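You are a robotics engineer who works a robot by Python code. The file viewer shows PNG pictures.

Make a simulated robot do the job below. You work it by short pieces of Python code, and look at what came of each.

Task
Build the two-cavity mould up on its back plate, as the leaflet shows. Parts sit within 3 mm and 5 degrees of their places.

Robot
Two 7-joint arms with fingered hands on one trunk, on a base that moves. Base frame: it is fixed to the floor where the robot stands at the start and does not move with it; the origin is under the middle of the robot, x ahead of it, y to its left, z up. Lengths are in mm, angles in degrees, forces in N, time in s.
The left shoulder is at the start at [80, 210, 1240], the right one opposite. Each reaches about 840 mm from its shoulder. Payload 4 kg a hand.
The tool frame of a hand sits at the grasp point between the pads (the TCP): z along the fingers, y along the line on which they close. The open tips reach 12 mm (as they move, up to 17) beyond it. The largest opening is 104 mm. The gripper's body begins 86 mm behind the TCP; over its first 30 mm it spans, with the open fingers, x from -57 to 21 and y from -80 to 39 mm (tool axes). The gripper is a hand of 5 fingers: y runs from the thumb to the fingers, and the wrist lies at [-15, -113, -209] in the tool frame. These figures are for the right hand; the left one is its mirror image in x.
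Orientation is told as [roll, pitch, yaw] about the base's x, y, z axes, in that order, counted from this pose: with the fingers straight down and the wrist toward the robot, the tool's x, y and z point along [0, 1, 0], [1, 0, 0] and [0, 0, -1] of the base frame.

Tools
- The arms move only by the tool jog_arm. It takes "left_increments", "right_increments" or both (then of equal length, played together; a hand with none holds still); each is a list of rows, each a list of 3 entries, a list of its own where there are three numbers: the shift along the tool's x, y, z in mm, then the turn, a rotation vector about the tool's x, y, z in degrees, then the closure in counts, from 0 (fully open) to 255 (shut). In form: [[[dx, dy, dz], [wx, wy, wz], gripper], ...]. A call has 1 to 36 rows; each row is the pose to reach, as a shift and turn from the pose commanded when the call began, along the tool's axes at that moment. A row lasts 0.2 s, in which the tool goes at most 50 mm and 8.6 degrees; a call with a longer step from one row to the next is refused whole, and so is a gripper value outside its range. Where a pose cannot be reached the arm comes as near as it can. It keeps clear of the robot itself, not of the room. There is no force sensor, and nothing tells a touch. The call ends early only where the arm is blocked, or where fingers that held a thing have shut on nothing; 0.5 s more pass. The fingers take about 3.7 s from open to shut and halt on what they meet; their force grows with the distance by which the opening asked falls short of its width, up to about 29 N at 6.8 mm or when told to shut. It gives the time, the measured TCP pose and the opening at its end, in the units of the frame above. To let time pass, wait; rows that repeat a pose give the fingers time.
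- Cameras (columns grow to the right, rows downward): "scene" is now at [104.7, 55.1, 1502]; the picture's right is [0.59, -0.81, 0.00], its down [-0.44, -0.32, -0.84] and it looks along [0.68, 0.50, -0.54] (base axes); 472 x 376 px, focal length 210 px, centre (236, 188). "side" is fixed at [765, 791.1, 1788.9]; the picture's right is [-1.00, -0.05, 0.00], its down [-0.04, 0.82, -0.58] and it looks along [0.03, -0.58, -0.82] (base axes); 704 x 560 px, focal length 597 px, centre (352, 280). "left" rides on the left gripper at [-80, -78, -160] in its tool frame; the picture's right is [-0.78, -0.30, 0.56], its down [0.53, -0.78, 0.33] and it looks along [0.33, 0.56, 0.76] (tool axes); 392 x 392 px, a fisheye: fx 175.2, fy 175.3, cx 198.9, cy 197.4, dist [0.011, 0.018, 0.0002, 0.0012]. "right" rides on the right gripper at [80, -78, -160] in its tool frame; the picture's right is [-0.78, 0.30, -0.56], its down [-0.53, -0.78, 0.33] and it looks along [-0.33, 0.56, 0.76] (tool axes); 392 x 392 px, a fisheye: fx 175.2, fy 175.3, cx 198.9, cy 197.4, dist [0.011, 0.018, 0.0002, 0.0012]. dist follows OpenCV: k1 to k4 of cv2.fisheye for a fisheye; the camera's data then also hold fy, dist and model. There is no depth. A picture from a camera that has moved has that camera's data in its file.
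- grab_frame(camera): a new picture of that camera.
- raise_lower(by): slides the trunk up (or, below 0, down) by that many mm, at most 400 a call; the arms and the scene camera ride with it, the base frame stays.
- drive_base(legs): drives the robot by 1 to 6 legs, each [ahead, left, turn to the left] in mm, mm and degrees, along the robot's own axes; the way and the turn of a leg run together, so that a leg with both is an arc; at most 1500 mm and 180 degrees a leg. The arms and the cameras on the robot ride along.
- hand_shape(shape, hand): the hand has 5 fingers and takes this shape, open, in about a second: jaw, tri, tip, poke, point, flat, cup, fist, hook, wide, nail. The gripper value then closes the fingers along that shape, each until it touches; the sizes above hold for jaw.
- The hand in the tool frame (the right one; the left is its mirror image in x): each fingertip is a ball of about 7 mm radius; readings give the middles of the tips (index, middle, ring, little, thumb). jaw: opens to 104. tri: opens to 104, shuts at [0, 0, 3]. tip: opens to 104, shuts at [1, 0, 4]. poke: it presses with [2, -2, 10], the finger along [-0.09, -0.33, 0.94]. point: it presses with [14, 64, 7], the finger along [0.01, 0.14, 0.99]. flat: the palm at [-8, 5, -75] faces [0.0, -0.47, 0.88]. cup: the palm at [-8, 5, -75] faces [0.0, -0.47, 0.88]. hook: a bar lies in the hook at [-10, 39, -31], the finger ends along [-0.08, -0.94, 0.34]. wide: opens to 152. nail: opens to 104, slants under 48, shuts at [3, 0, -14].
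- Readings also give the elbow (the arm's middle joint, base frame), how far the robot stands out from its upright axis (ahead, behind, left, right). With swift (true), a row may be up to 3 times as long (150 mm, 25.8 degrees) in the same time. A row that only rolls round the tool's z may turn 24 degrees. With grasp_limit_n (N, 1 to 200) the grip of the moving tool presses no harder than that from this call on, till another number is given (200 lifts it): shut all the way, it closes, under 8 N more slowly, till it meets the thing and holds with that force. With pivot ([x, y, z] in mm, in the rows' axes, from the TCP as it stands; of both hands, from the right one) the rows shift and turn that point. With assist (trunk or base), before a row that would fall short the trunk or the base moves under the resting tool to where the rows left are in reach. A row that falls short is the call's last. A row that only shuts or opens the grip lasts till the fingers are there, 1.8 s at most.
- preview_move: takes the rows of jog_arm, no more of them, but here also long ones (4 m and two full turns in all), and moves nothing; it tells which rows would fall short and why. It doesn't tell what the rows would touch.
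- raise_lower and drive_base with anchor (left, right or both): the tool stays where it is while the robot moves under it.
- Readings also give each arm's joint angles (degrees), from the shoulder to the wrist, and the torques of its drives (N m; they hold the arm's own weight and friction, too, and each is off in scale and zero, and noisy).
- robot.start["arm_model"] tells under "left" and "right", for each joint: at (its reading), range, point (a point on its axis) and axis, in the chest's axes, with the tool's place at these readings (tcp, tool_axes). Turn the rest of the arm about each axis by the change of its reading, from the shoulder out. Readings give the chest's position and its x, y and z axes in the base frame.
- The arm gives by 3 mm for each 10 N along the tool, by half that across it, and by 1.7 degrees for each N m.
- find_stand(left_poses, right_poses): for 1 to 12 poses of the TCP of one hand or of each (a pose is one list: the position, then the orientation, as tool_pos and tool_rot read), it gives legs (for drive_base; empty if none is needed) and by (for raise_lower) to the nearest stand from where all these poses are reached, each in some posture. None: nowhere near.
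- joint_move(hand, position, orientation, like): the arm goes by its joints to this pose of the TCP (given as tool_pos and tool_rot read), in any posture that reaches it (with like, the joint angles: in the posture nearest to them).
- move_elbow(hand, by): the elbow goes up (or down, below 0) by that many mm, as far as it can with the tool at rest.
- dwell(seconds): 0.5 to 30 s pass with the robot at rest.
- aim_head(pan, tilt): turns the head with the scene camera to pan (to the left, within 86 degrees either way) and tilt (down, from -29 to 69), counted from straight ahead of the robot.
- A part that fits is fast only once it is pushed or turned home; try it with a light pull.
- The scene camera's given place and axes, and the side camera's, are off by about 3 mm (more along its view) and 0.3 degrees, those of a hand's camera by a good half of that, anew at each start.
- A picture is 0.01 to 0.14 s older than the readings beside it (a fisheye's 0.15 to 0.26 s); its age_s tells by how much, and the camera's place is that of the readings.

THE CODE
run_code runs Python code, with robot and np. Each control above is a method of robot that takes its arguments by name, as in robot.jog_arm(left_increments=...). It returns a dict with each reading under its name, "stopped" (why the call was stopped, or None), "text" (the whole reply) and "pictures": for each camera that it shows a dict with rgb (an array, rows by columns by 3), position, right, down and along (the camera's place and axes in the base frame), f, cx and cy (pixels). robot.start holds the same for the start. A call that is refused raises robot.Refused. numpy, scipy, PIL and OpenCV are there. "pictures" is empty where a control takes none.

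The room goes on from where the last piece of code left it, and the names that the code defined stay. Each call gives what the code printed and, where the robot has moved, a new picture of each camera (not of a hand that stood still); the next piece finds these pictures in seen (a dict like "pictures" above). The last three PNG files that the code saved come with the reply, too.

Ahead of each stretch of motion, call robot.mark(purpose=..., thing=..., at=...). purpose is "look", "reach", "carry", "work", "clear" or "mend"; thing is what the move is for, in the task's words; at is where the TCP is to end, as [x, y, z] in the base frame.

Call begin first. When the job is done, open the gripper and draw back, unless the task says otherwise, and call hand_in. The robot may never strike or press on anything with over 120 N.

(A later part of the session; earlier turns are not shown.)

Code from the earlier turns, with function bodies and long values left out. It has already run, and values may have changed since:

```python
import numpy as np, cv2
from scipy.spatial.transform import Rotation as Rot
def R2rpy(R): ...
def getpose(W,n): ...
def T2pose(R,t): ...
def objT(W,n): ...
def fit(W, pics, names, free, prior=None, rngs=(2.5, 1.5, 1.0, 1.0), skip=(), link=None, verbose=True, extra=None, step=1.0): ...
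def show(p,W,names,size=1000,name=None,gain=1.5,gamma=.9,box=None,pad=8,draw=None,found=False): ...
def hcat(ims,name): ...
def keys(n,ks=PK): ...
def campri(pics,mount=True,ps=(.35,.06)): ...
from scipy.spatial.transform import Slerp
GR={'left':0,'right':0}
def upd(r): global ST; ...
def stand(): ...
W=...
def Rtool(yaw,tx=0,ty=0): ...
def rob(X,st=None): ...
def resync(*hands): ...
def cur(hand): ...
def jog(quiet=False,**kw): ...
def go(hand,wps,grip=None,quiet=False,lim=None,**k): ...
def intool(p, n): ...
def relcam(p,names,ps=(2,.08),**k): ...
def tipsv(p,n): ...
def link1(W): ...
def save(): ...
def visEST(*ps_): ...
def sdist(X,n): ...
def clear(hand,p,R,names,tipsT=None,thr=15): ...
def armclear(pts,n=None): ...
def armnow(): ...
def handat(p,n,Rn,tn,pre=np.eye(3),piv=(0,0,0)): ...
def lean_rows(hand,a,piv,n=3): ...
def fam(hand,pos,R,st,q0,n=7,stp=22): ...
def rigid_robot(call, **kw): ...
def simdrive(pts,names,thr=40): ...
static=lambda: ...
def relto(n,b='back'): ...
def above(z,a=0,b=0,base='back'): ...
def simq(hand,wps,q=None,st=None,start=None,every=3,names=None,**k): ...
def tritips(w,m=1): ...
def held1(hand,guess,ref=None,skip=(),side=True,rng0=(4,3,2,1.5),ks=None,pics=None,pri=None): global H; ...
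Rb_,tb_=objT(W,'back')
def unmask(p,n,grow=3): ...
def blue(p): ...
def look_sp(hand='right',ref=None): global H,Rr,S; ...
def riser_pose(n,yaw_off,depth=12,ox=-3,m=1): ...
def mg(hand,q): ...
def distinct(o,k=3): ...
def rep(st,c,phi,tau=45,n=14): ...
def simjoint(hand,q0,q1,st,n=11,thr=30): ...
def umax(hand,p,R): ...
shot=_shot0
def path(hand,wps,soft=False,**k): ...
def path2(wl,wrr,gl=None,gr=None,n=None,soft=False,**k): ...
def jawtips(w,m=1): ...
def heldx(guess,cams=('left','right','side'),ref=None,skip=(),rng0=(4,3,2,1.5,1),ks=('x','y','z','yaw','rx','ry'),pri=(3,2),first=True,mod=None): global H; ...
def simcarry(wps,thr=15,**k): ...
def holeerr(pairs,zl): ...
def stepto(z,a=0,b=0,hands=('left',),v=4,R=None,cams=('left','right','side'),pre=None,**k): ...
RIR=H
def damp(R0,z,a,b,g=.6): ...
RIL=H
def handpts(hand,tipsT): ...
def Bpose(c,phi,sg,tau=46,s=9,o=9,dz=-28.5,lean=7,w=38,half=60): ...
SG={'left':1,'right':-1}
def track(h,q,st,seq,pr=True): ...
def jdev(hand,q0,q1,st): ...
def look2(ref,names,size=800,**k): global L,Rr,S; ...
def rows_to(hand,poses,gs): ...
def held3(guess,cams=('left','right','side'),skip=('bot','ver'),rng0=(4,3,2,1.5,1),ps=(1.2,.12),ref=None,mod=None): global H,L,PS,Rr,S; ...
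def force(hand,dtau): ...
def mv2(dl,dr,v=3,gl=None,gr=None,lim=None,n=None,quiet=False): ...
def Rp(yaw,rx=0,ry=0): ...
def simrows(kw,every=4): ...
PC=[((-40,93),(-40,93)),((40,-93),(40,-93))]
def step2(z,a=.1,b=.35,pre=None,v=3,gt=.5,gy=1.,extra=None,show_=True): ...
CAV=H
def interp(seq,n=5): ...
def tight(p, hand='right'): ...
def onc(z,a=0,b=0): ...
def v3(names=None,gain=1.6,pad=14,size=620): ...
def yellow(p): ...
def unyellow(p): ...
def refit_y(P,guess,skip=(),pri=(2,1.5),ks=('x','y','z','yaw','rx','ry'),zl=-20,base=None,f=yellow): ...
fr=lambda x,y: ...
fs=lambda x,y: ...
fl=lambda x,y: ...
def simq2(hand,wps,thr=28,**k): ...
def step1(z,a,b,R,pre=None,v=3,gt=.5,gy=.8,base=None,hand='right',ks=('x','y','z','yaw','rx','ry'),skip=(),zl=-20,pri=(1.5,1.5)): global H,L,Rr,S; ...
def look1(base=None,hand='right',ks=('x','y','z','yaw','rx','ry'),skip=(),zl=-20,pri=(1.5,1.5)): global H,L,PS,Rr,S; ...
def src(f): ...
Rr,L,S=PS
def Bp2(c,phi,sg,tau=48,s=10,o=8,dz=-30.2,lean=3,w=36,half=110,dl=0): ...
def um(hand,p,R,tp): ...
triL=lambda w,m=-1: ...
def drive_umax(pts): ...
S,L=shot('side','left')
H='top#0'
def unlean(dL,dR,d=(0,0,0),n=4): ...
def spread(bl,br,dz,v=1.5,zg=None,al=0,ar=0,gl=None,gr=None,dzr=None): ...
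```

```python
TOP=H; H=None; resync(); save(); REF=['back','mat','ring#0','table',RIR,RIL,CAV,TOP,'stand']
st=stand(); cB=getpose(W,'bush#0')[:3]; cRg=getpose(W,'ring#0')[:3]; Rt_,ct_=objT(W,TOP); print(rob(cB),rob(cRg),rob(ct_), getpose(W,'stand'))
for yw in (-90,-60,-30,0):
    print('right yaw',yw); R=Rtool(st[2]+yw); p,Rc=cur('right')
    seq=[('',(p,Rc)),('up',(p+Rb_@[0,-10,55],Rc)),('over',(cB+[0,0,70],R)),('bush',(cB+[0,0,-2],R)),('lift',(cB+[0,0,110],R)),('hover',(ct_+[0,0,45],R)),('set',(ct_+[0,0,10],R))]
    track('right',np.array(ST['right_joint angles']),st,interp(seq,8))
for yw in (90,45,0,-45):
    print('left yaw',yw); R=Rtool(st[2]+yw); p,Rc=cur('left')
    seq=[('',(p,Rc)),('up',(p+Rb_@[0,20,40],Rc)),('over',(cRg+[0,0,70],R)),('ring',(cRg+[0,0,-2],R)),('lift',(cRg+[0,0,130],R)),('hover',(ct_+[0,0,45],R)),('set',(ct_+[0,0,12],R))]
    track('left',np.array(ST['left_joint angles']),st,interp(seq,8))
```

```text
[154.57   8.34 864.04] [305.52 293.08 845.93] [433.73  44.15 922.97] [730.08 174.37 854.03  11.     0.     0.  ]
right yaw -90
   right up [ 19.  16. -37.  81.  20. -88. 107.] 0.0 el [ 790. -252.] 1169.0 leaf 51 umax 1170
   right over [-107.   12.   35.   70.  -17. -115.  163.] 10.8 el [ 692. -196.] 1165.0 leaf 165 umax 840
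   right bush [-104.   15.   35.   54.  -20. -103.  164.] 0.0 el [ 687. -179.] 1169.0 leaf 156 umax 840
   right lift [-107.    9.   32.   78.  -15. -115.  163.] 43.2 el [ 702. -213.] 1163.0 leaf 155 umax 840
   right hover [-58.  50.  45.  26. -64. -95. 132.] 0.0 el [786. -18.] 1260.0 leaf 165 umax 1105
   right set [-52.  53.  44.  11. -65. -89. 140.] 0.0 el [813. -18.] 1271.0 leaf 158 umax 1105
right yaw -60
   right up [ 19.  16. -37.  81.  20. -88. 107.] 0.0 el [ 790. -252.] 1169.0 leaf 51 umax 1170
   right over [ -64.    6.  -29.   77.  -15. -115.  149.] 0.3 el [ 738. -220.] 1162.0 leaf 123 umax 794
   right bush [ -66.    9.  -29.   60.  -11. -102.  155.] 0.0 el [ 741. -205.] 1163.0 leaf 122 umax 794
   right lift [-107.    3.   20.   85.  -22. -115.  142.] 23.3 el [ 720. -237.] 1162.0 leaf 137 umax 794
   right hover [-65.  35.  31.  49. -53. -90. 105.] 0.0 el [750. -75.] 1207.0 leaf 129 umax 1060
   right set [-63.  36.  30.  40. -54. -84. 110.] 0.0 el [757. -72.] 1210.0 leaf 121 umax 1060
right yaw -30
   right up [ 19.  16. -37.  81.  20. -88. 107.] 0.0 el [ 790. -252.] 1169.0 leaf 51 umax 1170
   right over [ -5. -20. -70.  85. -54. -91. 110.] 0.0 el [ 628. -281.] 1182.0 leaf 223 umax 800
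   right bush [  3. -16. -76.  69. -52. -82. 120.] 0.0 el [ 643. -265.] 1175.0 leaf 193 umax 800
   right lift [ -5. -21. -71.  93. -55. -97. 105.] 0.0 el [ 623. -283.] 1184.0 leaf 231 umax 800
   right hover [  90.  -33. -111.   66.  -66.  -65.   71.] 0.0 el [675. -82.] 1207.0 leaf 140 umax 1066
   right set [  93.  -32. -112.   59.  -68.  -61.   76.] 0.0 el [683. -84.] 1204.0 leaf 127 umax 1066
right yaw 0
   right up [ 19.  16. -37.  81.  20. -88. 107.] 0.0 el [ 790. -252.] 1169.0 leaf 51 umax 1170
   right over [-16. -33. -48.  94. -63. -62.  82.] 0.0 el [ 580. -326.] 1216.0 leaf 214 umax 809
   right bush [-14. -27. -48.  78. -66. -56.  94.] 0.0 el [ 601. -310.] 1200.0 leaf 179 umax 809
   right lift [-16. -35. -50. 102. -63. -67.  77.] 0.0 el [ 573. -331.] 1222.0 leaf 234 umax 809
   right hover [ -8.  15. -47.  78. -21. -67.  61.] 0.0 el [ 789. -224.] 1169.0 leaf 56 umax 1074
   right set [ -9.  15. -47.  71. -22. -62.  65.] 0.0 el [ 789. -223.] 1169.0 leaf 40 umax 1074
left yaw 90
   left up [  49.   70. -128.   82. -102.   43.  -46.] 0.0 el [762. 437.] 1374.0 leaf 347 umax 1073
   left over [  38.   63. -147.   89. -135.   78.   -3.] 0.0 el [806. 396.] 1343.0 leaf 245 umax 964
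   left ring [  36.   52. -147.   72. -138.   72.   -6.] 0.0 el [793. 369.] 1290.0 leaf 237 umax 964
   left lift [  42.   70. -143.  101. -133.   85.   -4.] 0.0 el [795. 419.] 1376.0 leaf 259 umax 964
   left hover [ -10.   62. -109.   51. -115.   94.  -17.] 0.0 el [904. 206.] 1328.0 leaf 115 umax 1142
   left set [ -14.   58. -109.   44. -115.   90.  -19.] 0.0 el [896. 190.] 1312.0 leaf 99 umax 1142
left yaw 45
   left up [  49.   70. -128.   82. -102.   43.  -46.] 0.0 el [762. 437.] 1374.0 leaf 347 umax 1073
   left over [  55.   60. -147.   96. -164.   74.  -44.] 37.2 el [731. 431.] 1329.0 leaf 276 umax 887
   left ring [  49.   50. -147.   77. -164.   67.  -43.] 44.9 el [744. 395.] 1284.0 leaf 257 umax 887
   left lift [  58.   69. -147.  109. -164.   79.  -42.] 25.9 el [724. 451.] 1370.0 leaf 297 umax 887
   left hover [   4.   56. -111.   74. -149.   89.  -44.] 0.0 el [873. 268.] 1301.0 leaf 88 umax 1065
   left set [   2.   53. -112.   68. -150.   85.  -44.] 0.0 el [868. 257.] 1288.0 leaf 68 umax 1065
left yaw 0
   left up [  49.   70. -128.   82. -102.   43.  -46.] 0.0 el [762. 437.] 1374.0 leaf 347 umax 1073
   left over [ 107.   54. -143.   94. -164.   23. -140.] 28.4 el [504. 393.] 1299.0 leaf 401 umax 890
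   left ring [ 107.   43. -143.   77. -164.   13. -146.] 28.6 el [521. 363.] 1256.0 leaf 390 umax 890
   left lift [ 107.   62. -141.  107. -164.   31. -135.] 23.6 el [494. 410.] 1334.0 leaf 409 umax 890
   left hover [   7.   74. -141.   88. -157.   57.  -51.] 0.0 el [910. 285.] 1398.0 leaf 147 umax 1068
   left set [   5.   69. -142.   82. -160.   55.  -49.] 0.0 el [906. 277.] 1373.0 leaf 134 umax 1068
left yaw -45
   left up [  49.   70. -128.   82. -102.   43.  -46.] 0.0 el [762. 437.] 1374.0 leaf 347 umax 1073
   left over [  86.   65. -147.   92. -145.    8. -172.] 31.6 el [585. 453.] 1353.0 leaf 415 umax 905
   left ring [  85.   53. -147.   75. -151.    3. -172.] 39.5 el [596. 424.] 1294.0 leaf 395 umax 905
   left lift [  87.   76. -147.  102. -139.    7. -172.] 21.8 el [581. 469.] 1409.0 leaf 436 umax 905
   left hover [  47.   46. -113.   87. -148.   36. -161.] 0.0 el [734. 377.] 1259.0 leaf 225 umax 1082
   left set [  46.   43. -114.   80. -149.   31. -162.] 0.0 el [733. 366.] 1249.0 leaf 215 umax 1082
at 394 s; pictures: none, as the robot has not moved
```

```python
p,Rc=cur('right'); RB=Rtool(11)
sl=Slerp([0,1],Rot.from_matrix([Rc,RB]))
wps=[(p+Rb_@[0,-3,42],sl(.06).as_matrix()),(np.array([900,255,985.]),sl(.55).as_matrix()),(cB+[0,0,70],RB)]
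simq2('right',wps,thr=45,v=36,w=7.5,blend=40)
kw=dict(right_increments=path('right',wps,v=36,w=7.5,blend=40,soft=True)); print(robot.preview_move(**kw)['text'][:600])
```

```text
0 [1023.  239.  947.] [ 18.  16. -39.  74.  19. -81. 106.] 36 ['back[1]-index 21.8', 'cav#168[0]-index 21.1', 'top#192[0]-index 3.3', 'riser#147[0]-middle 40.9']
1 [1011.  239.  971.] [ 17.  15. -41.  81.  15. -86. 104.] 48 ['back[1]-index 38.9', 'cav#168[0]-middle 44.3', 'top#192[0]-middle 22.2']
2 [990. 242. 975.] [ 16.  12. -44.  85.   9. -87. 103.] 53 ['top#192[0]-middle 26.0']
3 [968. 245. 977.] [ 15.  10. -46.  88.   4. -87. 101.] 58 ['top#192[0]-ring 29.7']
4 [946. 248. 980.] [ 13.   7. -49.  91.  -2. -88.  99.] 65 ['top#192[0]-middle 33.4']
5 [924. 251. 982.] [ 11.   5. -52.  93.  -7. -88.  98.] 74 ['top#192[0]-middle 37.7']
6 [901. 252. 983.] [  9.   3. -55.  94. -14. -89.  96.] 87 ['top#192[0]-index 43.0', 'leaf#1[0]-palm 44.3']
7 [871. 241. 976.] [  6.  -4. -55.  96. -23. -86.  93.] 107 ['leaf#1[0]-palm 38.6']
8 [840. 227. 967.] [  2. -12. -54.  97. -33. -83.  90.] 131 ['leaf#1[0]-palm 30.9']
9 [809. 212. 958.] [ -4. -17. -52.  97. -41. -80.  91.] 157 ['leaf#1[0]-little 31.0']
10 [777. 197. 948.] [ -9. -21. -53.  95. -49. -78.  93.] 184 ['leaf#1[0]-little 33.7']
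11 [746. 182. 939.] [-14. -24. -55.  92. -56. -79.  96.] 211 ['leaf#1[0]-little 41.5']
12 [731. 175. 934.] [-15. -24. -57.  90. -59. -79.  98.] 224 []
every row is in reach
right fingertips at the last pose, as now bent (base frame): [[753.0, 184.0, 930.0], [756.0, 168.0, 930.0], [760.0, 151.0, 934.0], [765.0, 137.0, 946.0], [703.0, 169.0, 931.0]]
at 394 s; pictures: scene, side
```

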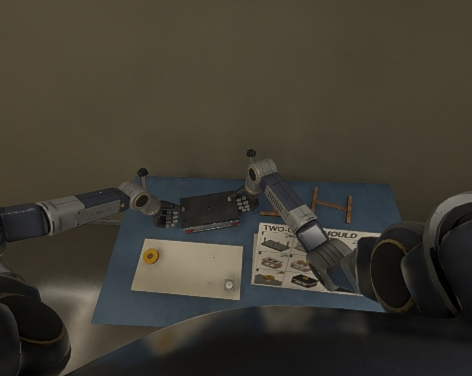

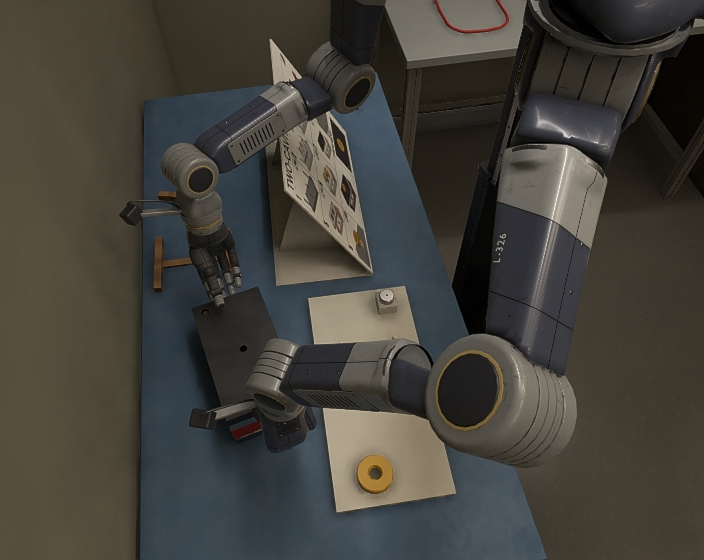

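```python
wps=[(p+Rb_@[0,-8,42],sl(.06).as_matrix()),(np.array([895,272,985.]),sl(.58).as_matrix()),(cB+[0,0,70],RB)]
robot.mark(purpose='reach',thing='sprue bush',at=(cB+[0,0,1.5]).round(1).tolist())
go('right',wps,v=36,w=7.5,blend=40,soft=True,grip=60)
upd(robot.hand_shape(shape='tri',hand='right')); GR['right']=0; resync('right')
print(clear('right',cB+[0,0,1],RB,['leaf#1','stand','peg#A','peg#B'],tritips(46),thr=50), clear('right',cB+[0,0,40],RB,['leaf#1'],tritips(80),thr=50))
Rr,S=shot('right','side'); hcat([show(p_,W,['stand','bush#0'],size=700,gain=1.5,pad=25) for p_ in (Rr,S)],'a.png')
```

```text
right t 397.6 at [730.74 174.48 934.12] [-0.09 -0.1  10.82] off [ 0.21 -0.3   0.08] [-0.07 -0.11 -0.18] w 81.7
   q [-13.0, -26.0, -58.1, 89.4, -60.6, -78.4, 97.8] tau [-0.32, -2.75, -1.54, 4.15, -0.86, -0.19, 0.02] el [663.4, -154.9, 1195.4] 
   tips [[6.1, 46.0, 4.7], [-11.3, 47.1, 2.8], [-27.9, 47.1, -0.3], [-41.9, 44.6, -13.5], [-0.1, -48.8, 2.2]]
['leaf#1[0]-little 42.8', 'stand[0]-thumb 7.3'] []
at 399 s; pictures: scene, right, side, a.png
```

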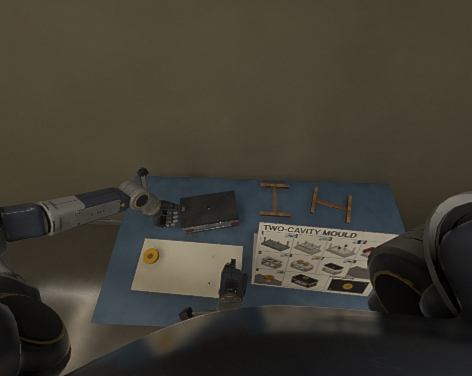

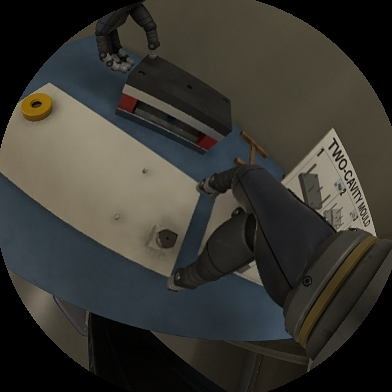

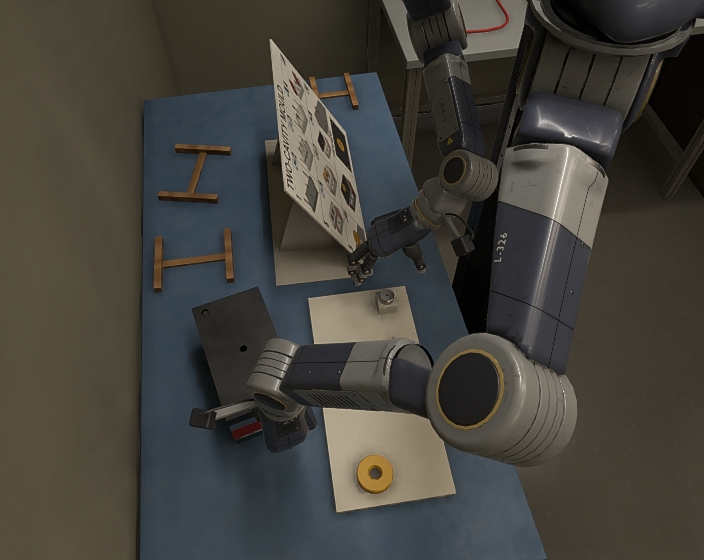

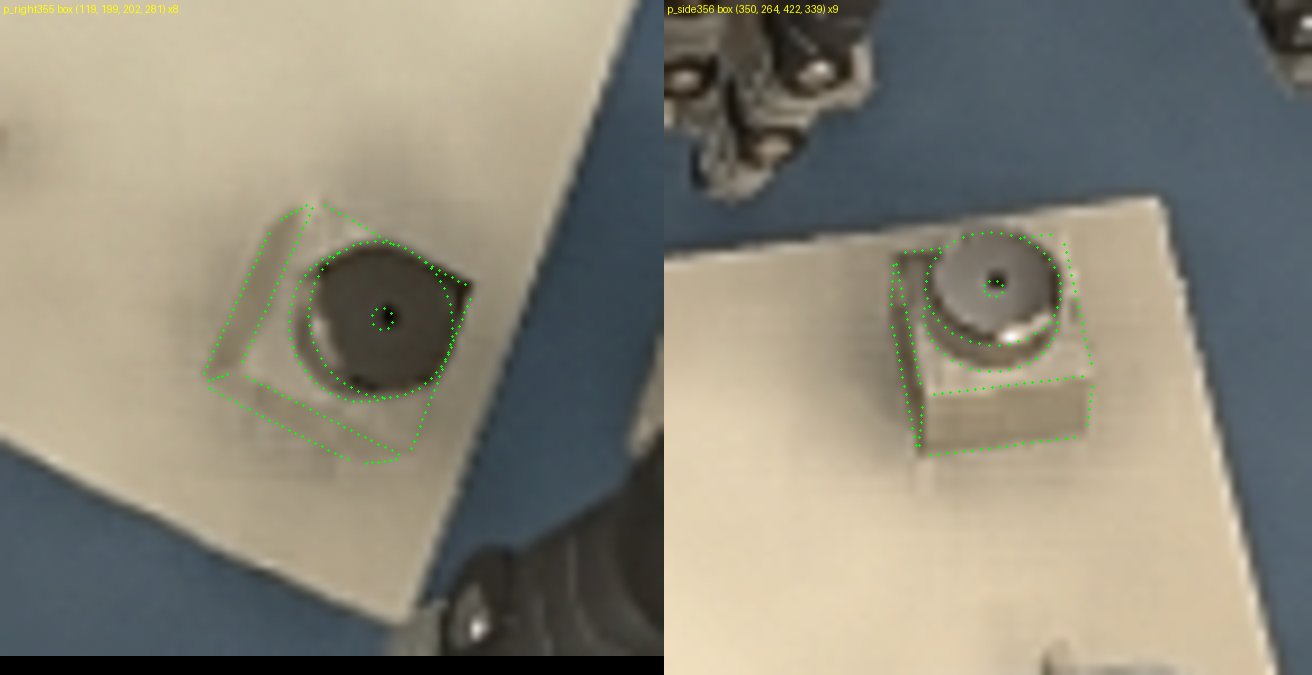

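```python
pp=campri([Rr],mount=False,ps=(1.5,.1))
for k in pp: W[k]=0
fit(W,[Rr],[n for n in REF if n!='stand'],list(pp),pp,rngs=(3,2,1.5,1))
fit(W,[Rr,S],['bush#0','stand'],keys('bush#0',['x','y','z'])+keys('stand',['x','y','yaw']),{'bush#0.z':(864,1)},rngs=(2,1.5,1,1))
print('vis-est',intool(Rr,None)[0]-cur('right')[0]); visEST(Rr); cB=getpose(W,'bush#0')[:3]
go('right',[(np.r_[cB[:2],868.],RB)],grip=155,n=10,soft=True,lim=10)
Rr,S=shot('right','side'); relcam(Rr,REF+['bush#0'],ps=(1.5,.1)); print('vis-est',intool(Rr,None)[0]-cur('right')[0],intool(Rr,'bush#0')[1],tipsv(Rr,'bush#0').round(1).tolist())
hcat([show(p_,W,['stand','bush#0'],size=700,gain=1.5,pad=25) for p_ in (Rr,S)],'a.png')
```

```text
n 1409 med|r| 0.16 [('p_right355', 1409, 0.16)]

n 397 med|r| 0.15 [('p_right355', 217, 0.13), ('p_side356', 180, 0.16)]
bush#0.x=730.37(0.20)  bush#0.y=174.09(0.24)  bush#0.z=864.70(0.50)  stand.x=730.29(0.16)  stand.y=174.24(0.18)  stand.yaw=12.47(0.64)
vis-est [ 0.67 -0.87 -0.86]
right t 403.5 at [728.77 174.84 868.83] [-0.18 -0.1  10.87] off [-1.61  0.75  0.83] [-0.16 -0.13 -0.13] w 40.7
   q [-9.5, -21.3, -60.8, 74.6, -59.8, -72.1, 107.3] tau [-0.97, -2.41, -1.08, 3.97, -0.81, -0.26, -0.02] el [676.3, -136.5, 1186.8] 
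   tips [[8.1, 27.7, 4.3], [-9.2, 26.8, 4.2], [-25.4, -7.3, -55.9], [-37.0, -7.8, -62.8], [-0.2, -28.3, 2.8]]
n 1580 med|r| 0.18 [('p_right357', 1580, 0.18)]
p_right357.tx=0.32(0.18)  p_right357.ty=0.34(0.18)  p_right357.tz=1.01(0.12)  p_right357.wx=-0.02(0.03)  p_right357.wy=0.04(0.04)  p_right357.wz=0.06(0.03)
vis-est [-0.57  0.49 -0.04] [-1.    1.04  3.6 ] [[24.5, 14.0, -0.7], [26.8, -3.2, -0.5], [-3.7, -25.4, 59.6], [-2.1, -36.9, 66.5], [-29.0, -4.7, 0.7]]
at 404 s; pictures: scene, right, side, a.png
```

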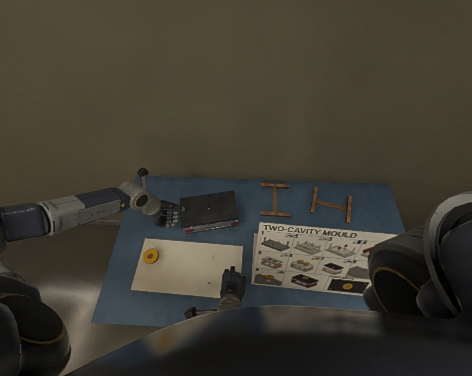

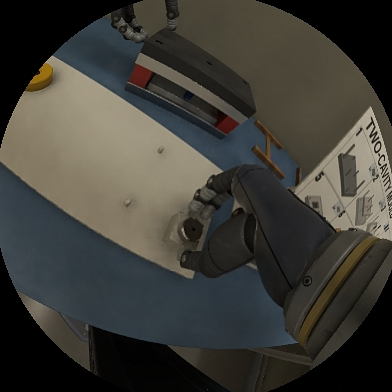

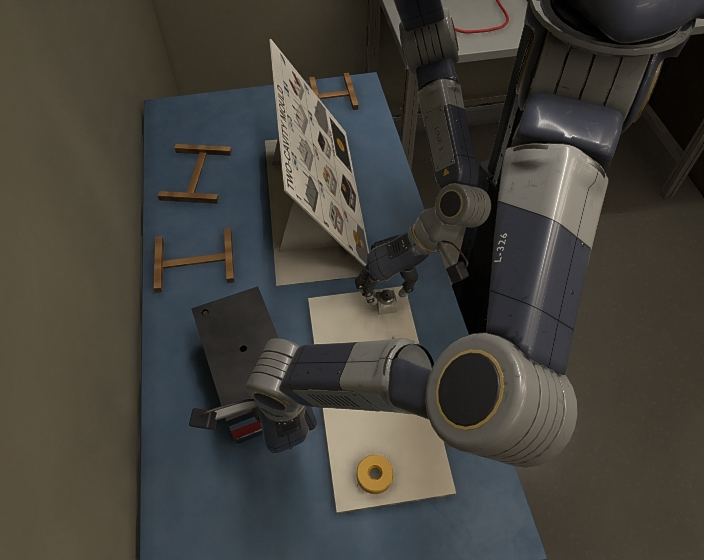

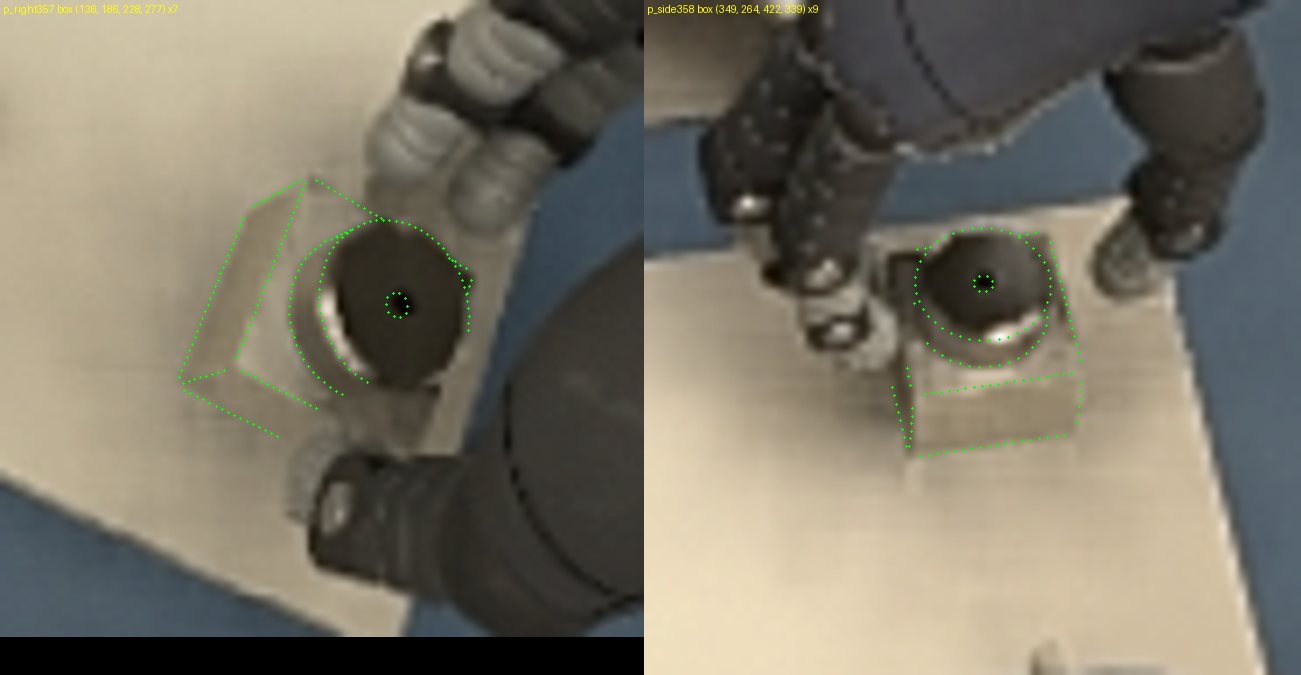

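```python
visEST(Rr)
jog(right_increments=[[[-.6,0,3.0],[0,0,0],155],[[-.7,0,3.8],[0,0,0],165],[[-.7,0,3.8],[0,0,0],255]],grasp_limit_n=8)
H='bush#0'
PS=heldx(getpose(W,'bush#0'),cams=('right','side'),mod=tight,ks=('x','y','z'),rng0=(2,1.5,1),first=False); Rr,S=PS
print(tipsv(Rr,H).round(1).tolist())
hcat([show(p_,W,['stand',H],size=700,gain=1.5,pad=25) for p_ in (Rr,S)],'a.png')
```

```text
right t 405.7 at [728.96 174.71 865.46] [-0.11 -0.19 10.71] off [-0.33  0.52  0.97] [-0.01 -0.15 -0.24] w 25.1
   q [-9.4, -21.1, -60.8, 73.8, -59.9, -71.7, 108.0] tau [-0.79, -3.41, -1.86, 3.72, -0.46, 0.01, 0.01] el [677.7, -137.0, 1183.5] 
   tips [[9.0, 17.8, 4.8], [-9.5, 18.0, 2.7], [-25.0, -8.2, -60.8], [-36.4, -7.7, -66.6], [-0.1, -17.4, 2.6]]
n 98 med|r| 0.19 [('p_right359', 59, 0.19), ('p_side360', 39, 0.2)]
bush#193.x=730.53(0.38)  bush#193.y=173.82(0.33)  bush#193.z=865.58(0.70)
bush#193 [730.53 173.82 865.58   0.     0.     0.  ] in tool [-0.02 -0.19 -1.45] rel [-279.4   -37.1    27.3   -25.61    0.      0.  ]
[[16.0, 12.2, -6.2], [19.7, -5.9, -4.1], [-3.3, -25.9, 59.4], [-0.7, -37.0, 65.2], [-16.9, -3.3, -4.1]]
at 406 s; pictures: scene, right, side, a.png
```

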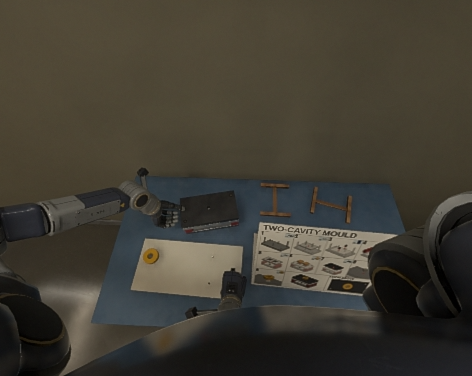

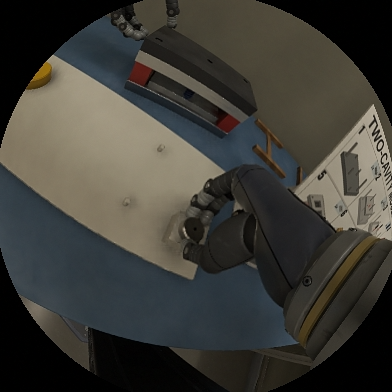

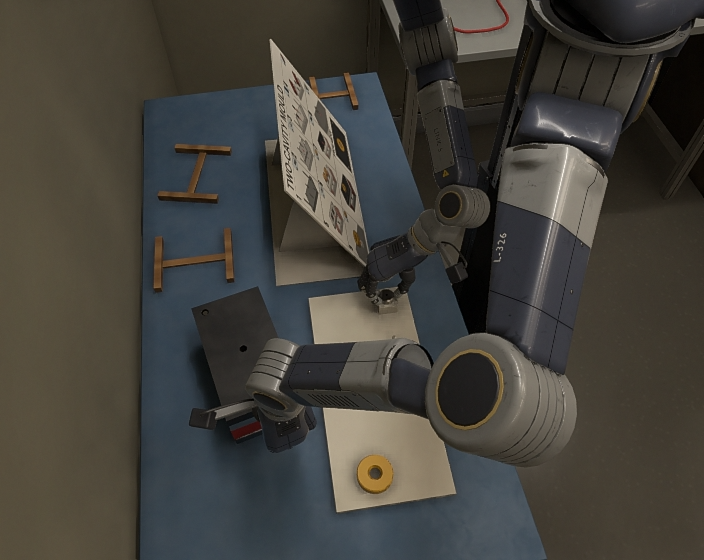

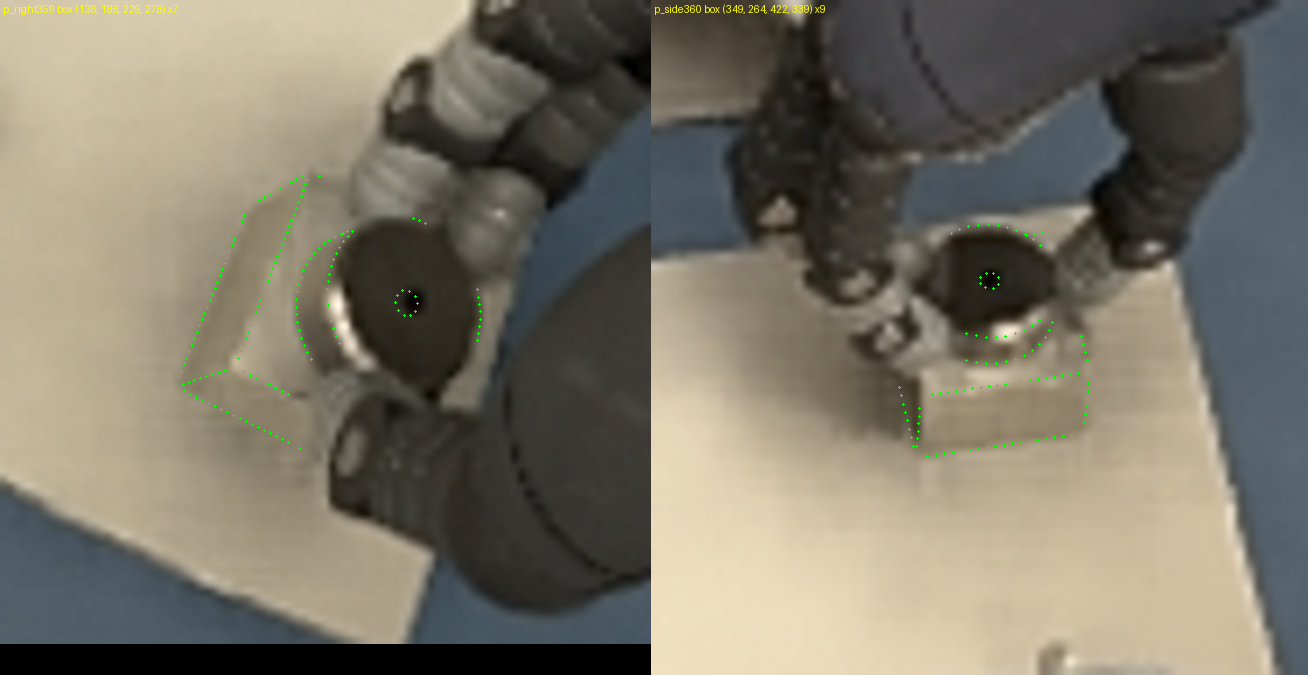

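```python
robot.mark(purpose='carry',thing='sprue bush',at=(ct_+[0,0,10.5]).round(1).tolist())
INH=intool(Rr,H); p,R=cur('right'); go('right',[(p+[0,0,36],R)],v=8,soft=True)
p,R=cur('right'); PS=heldx(T2pose(R@INH[0],p+R@INH[1]),cams=('right','side','left'),mod=tight,ks=('x','y','z'),rng0=(2,1.5,1),first=False); Rr,S,L=PS
hcat([show(p_,W,['stand',H],size=620,gain=1.5,pad=12) for p_ in (Rr,S,L)],'a.png')
```

```text
right t 407.9 at [728.37 175.13 901.02] [ 0.26  0.11 10.82] off [-2.35  1.26  0.88] [ 0.3   0.27 -0.03] w 24.7
   q [-12.2, -24.3, -57.7, 82.6, -60.3, -74.3, 102.5] tau [-0.71, -1.9, -1.28, 4.15, -0.89, -0.19, 0.01] el [668.0, -149.4, 1191.7] 
   tips [[8.4, 16.8, 3.5], [-9.5, 18.0, 2.7], [-24.9, -4.1, -65.1], [-36.4, -5.3, -70.9], [0.4, -19.1, 2.4]]
n 126 med|r| 0.23 [('p_right361', 60, 0.19), ('p_side362', 49, 0.28), ('p_left363', 17, 0.28)]
bush#194.x=729.99(0.33)  bush#194.y=174.01(0.36)  bush#194.z=902.15(0.70)
bush#194 [729.99 174.01 902.15   0.06   0.19   0.12] in tool [ 0.2  -0.05 -1.46] rel [-279.8   -36.71   63.86  -25.54    0.19    0.12]
at 408 s; pictures: scene, right, side, a.png
```

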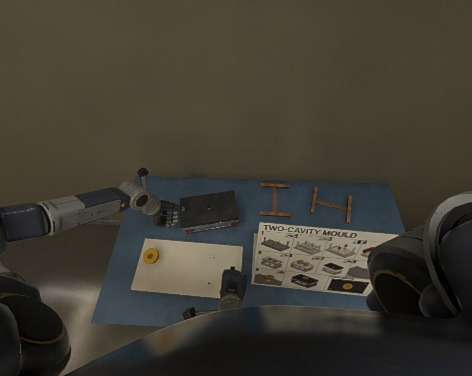

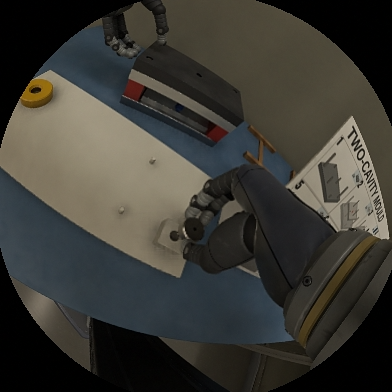

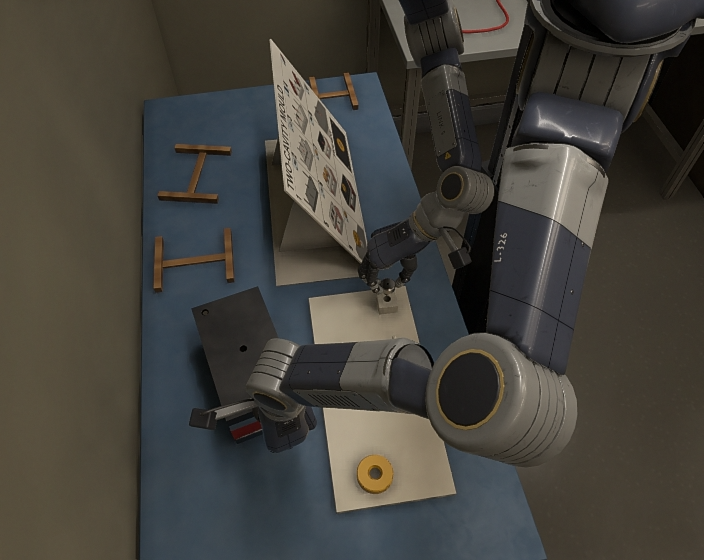

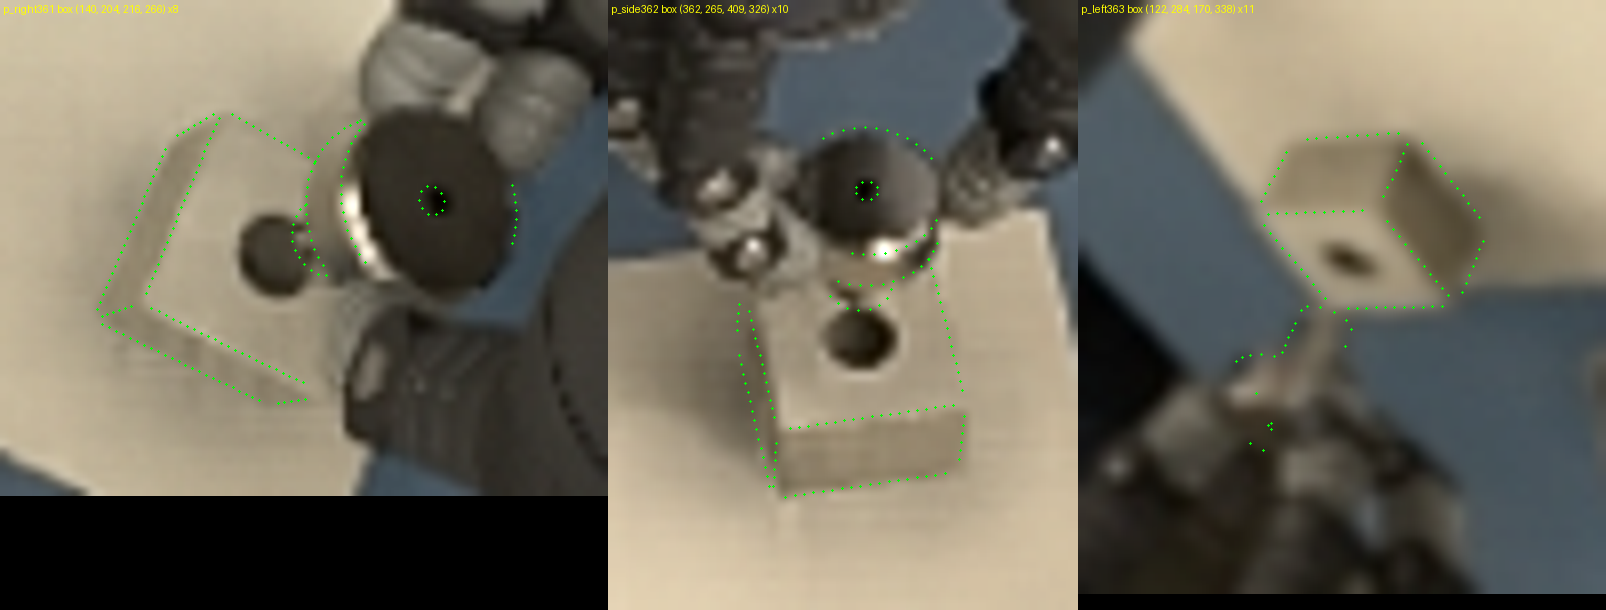

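```python
INH=intool(Rr,H); p,R=cur('right'); RBu=Rp(11); Rg=RBu@INH[0].T; tg=ct_+[0,0,38]-Rg@INH[1]; print(tg,R2rpy(Rg))
sl=Slerp([0,1],Rot.from_matrix([R,Rg]))
wps=[(np.array([850,270,975.]),sl(.6).as_matrix()),(tg+Rb_@[-15,0,10],Rg),(tg,Rg)]
simq2('right',wps,thr=45,v=32,blend=30)
kw=dict(right_increments=path('right',wps,v=32,blend=30,soft=True)); print(robot.preview_move(**kw)['text'][:200])
```

```text
[966.4  328.35 959.51] [ 0.01  0.12 21.84]
0 [741. 182. 907.] [-12. -23. -57.  84. -59. -74.  99.] 203 ['stand[0]-thumb 43.3']
1 [762. 199. 920.] [-11. -20. -56.  87. -56. -74.  93.] 191 []
2 [783. 216. 934.] [ -9. -17. -57.  89. -52. -75.  88.] 179 []
3 [804. 233. 947.] [ -8. -13. -58.  90. -48. -76.  83.] 166 []
4 [825. 250. 960.] [ -6.  -8. -59.  91. -43. -78.  80.] 151 []
5 [848. 267. 971.] [ -6.  -3. -59.  91. -38. -80.  77.] 134 []
6 [874. 282. 974.] [ -5.   2. -58.  89. -34. -79.  74.] 113 []
7 [901. 296. 972.] [ -5.   6. -57.  86. -29. -77.  72.] 93 ['top#192[0]-index 39.3']
8 [928. 309. 971.] [ -5.  11. -56.  83. -25. -74.  70.] 75 ['top#192[0]-thumb 37.8']
9 [954. 322. 966.] [ -5.  15. -54.  78. -22. -71.  69.] 59 ['top#192[0]-thumb 32.8']
10 [966. 328. 960.] [ -5.  17. -54.  75. -20. -69.  69.] 52 ['top#192[0]-thumb 26.6', 'ins#183[0]-middle 41.4', 'ins#176[0]-index 41.0']
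every row is in reach
right fingertips at the last pose, as now bent (base frame): [[977.0, 344.0, 955.0], [985.0, 327.0, 956.0], [971.0, 304.0, 1024.0], [974.0, 293.0, 1030.0], [947.0, 323.0, 957.0]]
at 408 s; pictures: scene, side
```

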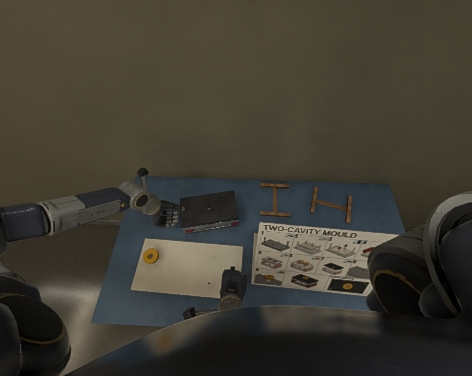

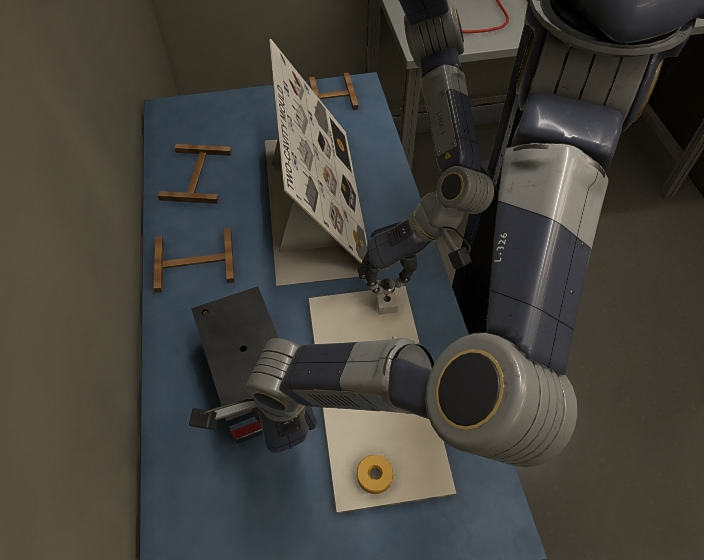

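```python
jog(**kw); resync('right'); armnow()
e=look1(base=TOP,ks=('x','y','z','rx','ry'),zl=-30)
hcat([show(p_,W,[H],size=620,gain=1.8,pad=14,draw=[H,TOP]) for p_ in (Rr,L,S)],'a.png')
hcat([show(p_,W,[H],size=620,gain=1.8,pad=14,draw=['ring#0']) for p_ in (Rr,L,S)],'b.png')
```

```text
right t 410.6 at [965.11 329.06 957.54] [ 0.21  0.09 22.14] off [-1.3   0.71 -1.97] [0.2  0.06 0.3 ] w 24.7
   q [-4.4, 16.8, -55.6, 75.9, -20.4, -69.6, 69.3] tau [-0.6, 6.68, 0.75, 4.84, -0.96, 0.41, 0.06] el [833.4, -32.7, 1171.5] 
   tips [[8.9, 16.9, 3.6], [-9.5, 18.0, 2.7], [-24.9, -4.1, -65.1], [-36.4, -5.3, -70.9], [0.4, -19.1, 2.4]]
left arm-leaflet 318; right arm-leaflet 54; 
vis-est [0.6  0.16 1.31] by hand [ -0.41   1.14  37.33 -14.24   0.11  -0.2 ] [-0.6, 6.68, 0.75, 4.84, -0.96, 0.41, 0.06]
n 151 med|r| 0.13 [('p_right364', 52, 0.14), ('p_left365', 44, 0.1), ('p_side366', 55, 0.16)]
bush#195.x=965.81(0.25)  bush#195.y=329.04(0.28)  bush#195.z=960.00(0.45)  bush#195.rx=-0.61(0.93)  bush#195.ry=-0.21(0.79)
in tool [-0.21  0.02 -1.15] rel [ -0.36   0.73  37.03 -14.24  -0.63  -0.47] bottom [-0.2   0.35  7.03]
at 411 s; pictures: scene, right, side, a.png, b.png
```

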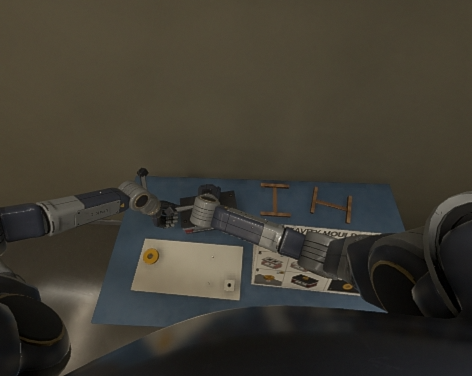

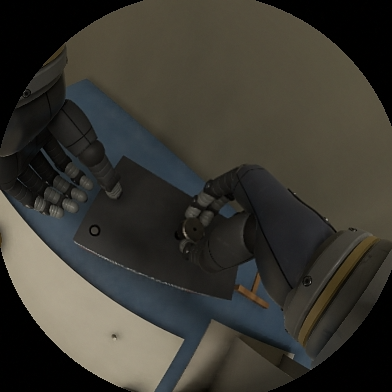

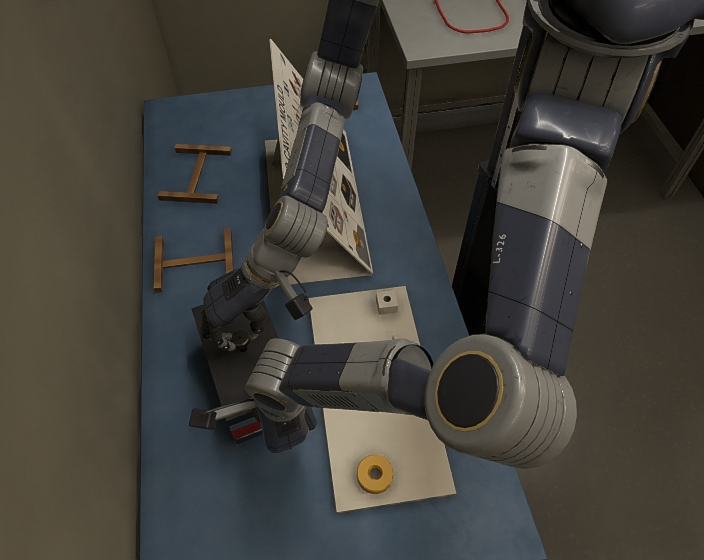

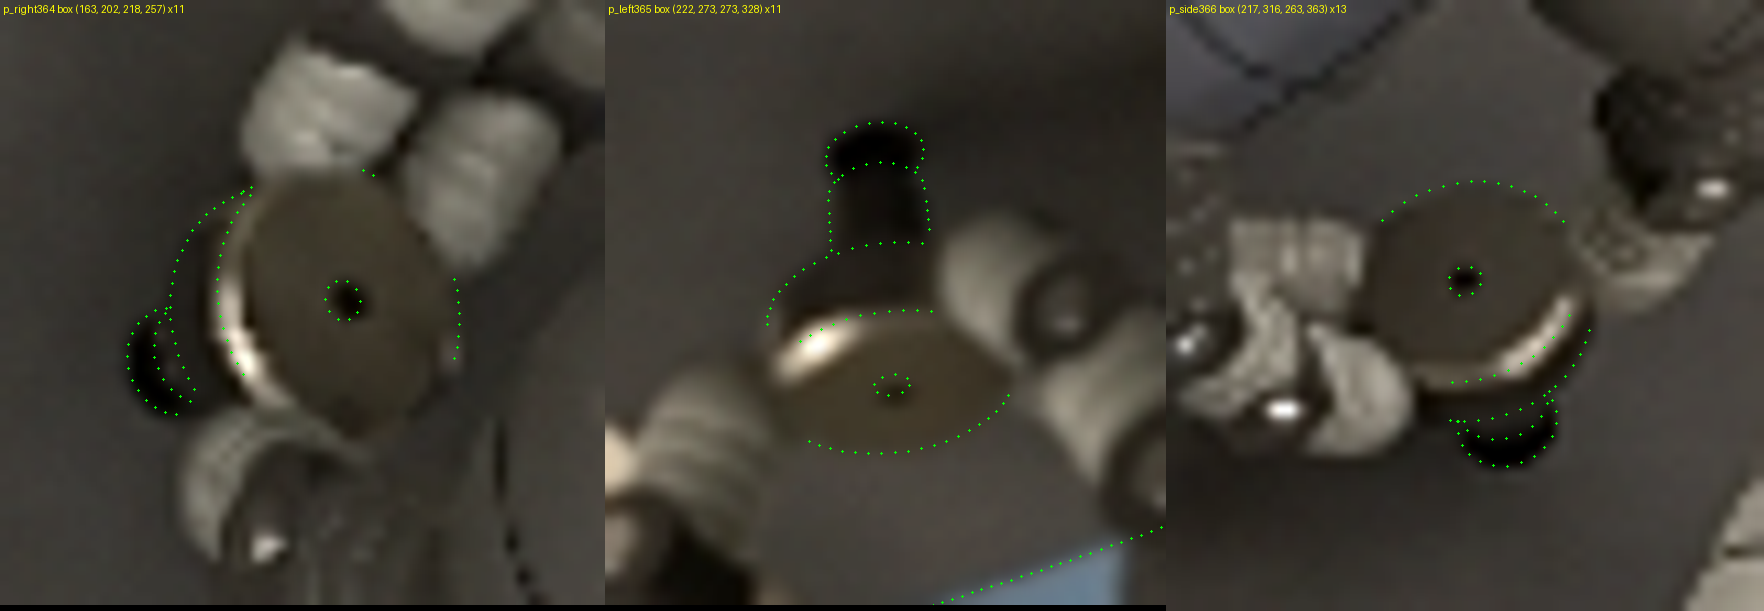

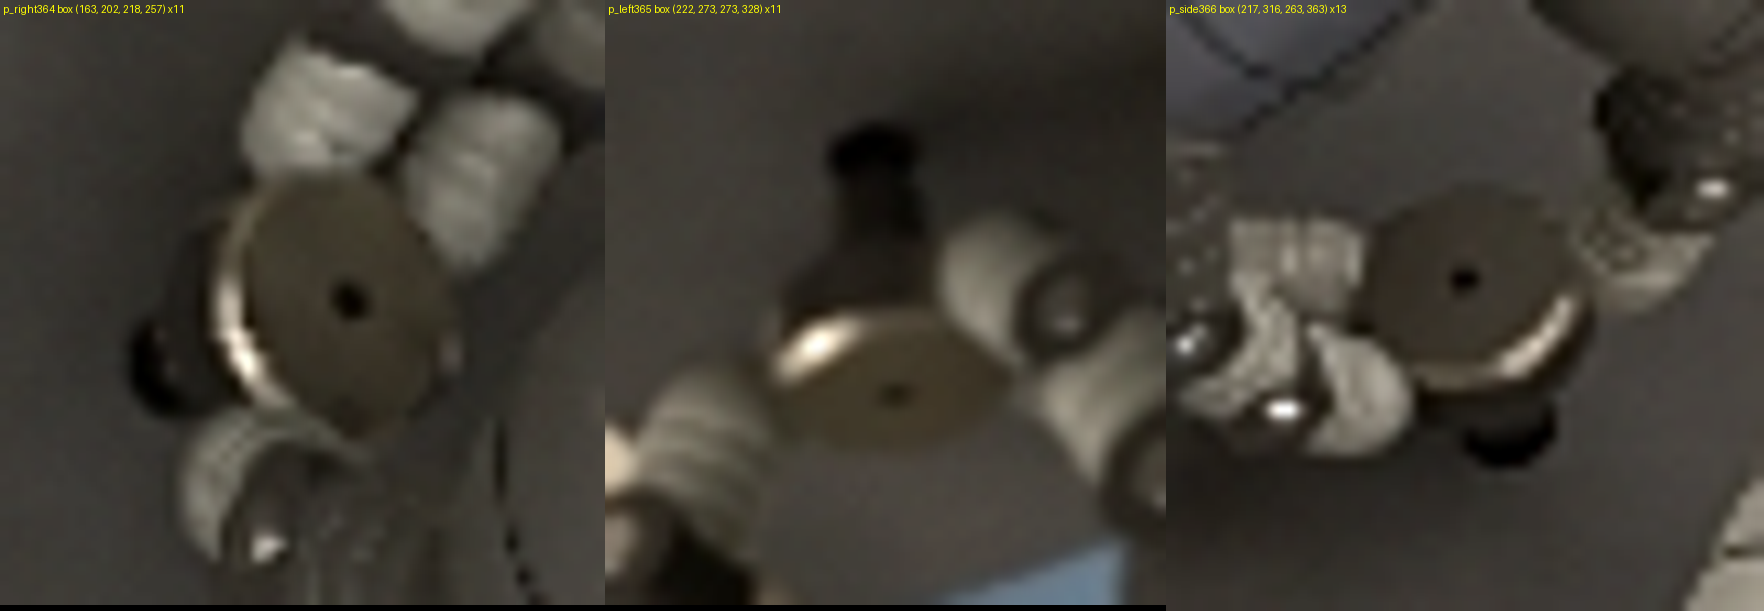

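```python
INH=intool(Rr,H); RBu=Rp(W[H+'.yaw'])
def v4(pad=14): hcat([show(p_,W,[H],size=600,gain=1.8,pad=pad,draw=[H,TOP]) for p_ in (Rr,L,S)],'a.png')
e=step1(24,0,0,RBu,pre=32,v=4,gt=.3,base=TOP,ks=('x','y','z','rx','ry'),zl=-30); v4(); armnow()
```

```text
right t 411.9 at [966.16 329.45 946.19] [ 0.21  0.02 22.1 ] off [-0.12  0.73  0.37] [-0.14 -0.16 -0.04] w 24.6
vis-est [0.36 0.39 0.25] by hand [  0.57   0.49  24.4  -14.36  -0.6   -0.57] [-0.6, 6.31, 0.71, 4.85, -0.9, 0.34, 0.03]
n 107 med|r| 0.17 [('p_right367', 42, 0.16), ('p_left368', 22, 0.17), ('p_side369', 43, 0.19)]
bush#196.x=966.63(0.29)  bush#196.y=328.89(0.30)  bush#196.z=947.73(0.54)  bush#196.rx=-0.30(1.11)  bush#196.ry=-0.55(1.06)
in tool [-0.49 -0.16 -1.52] rel [  0.37   0.23  24.76 -14.36  -0.32  -0.81] bottom [ 0.74 -0.04 -5.23]
left arm-leaflet 318; right arm-leaflet 49;
at 412 s; pictures: scene, right, side, a.png
```

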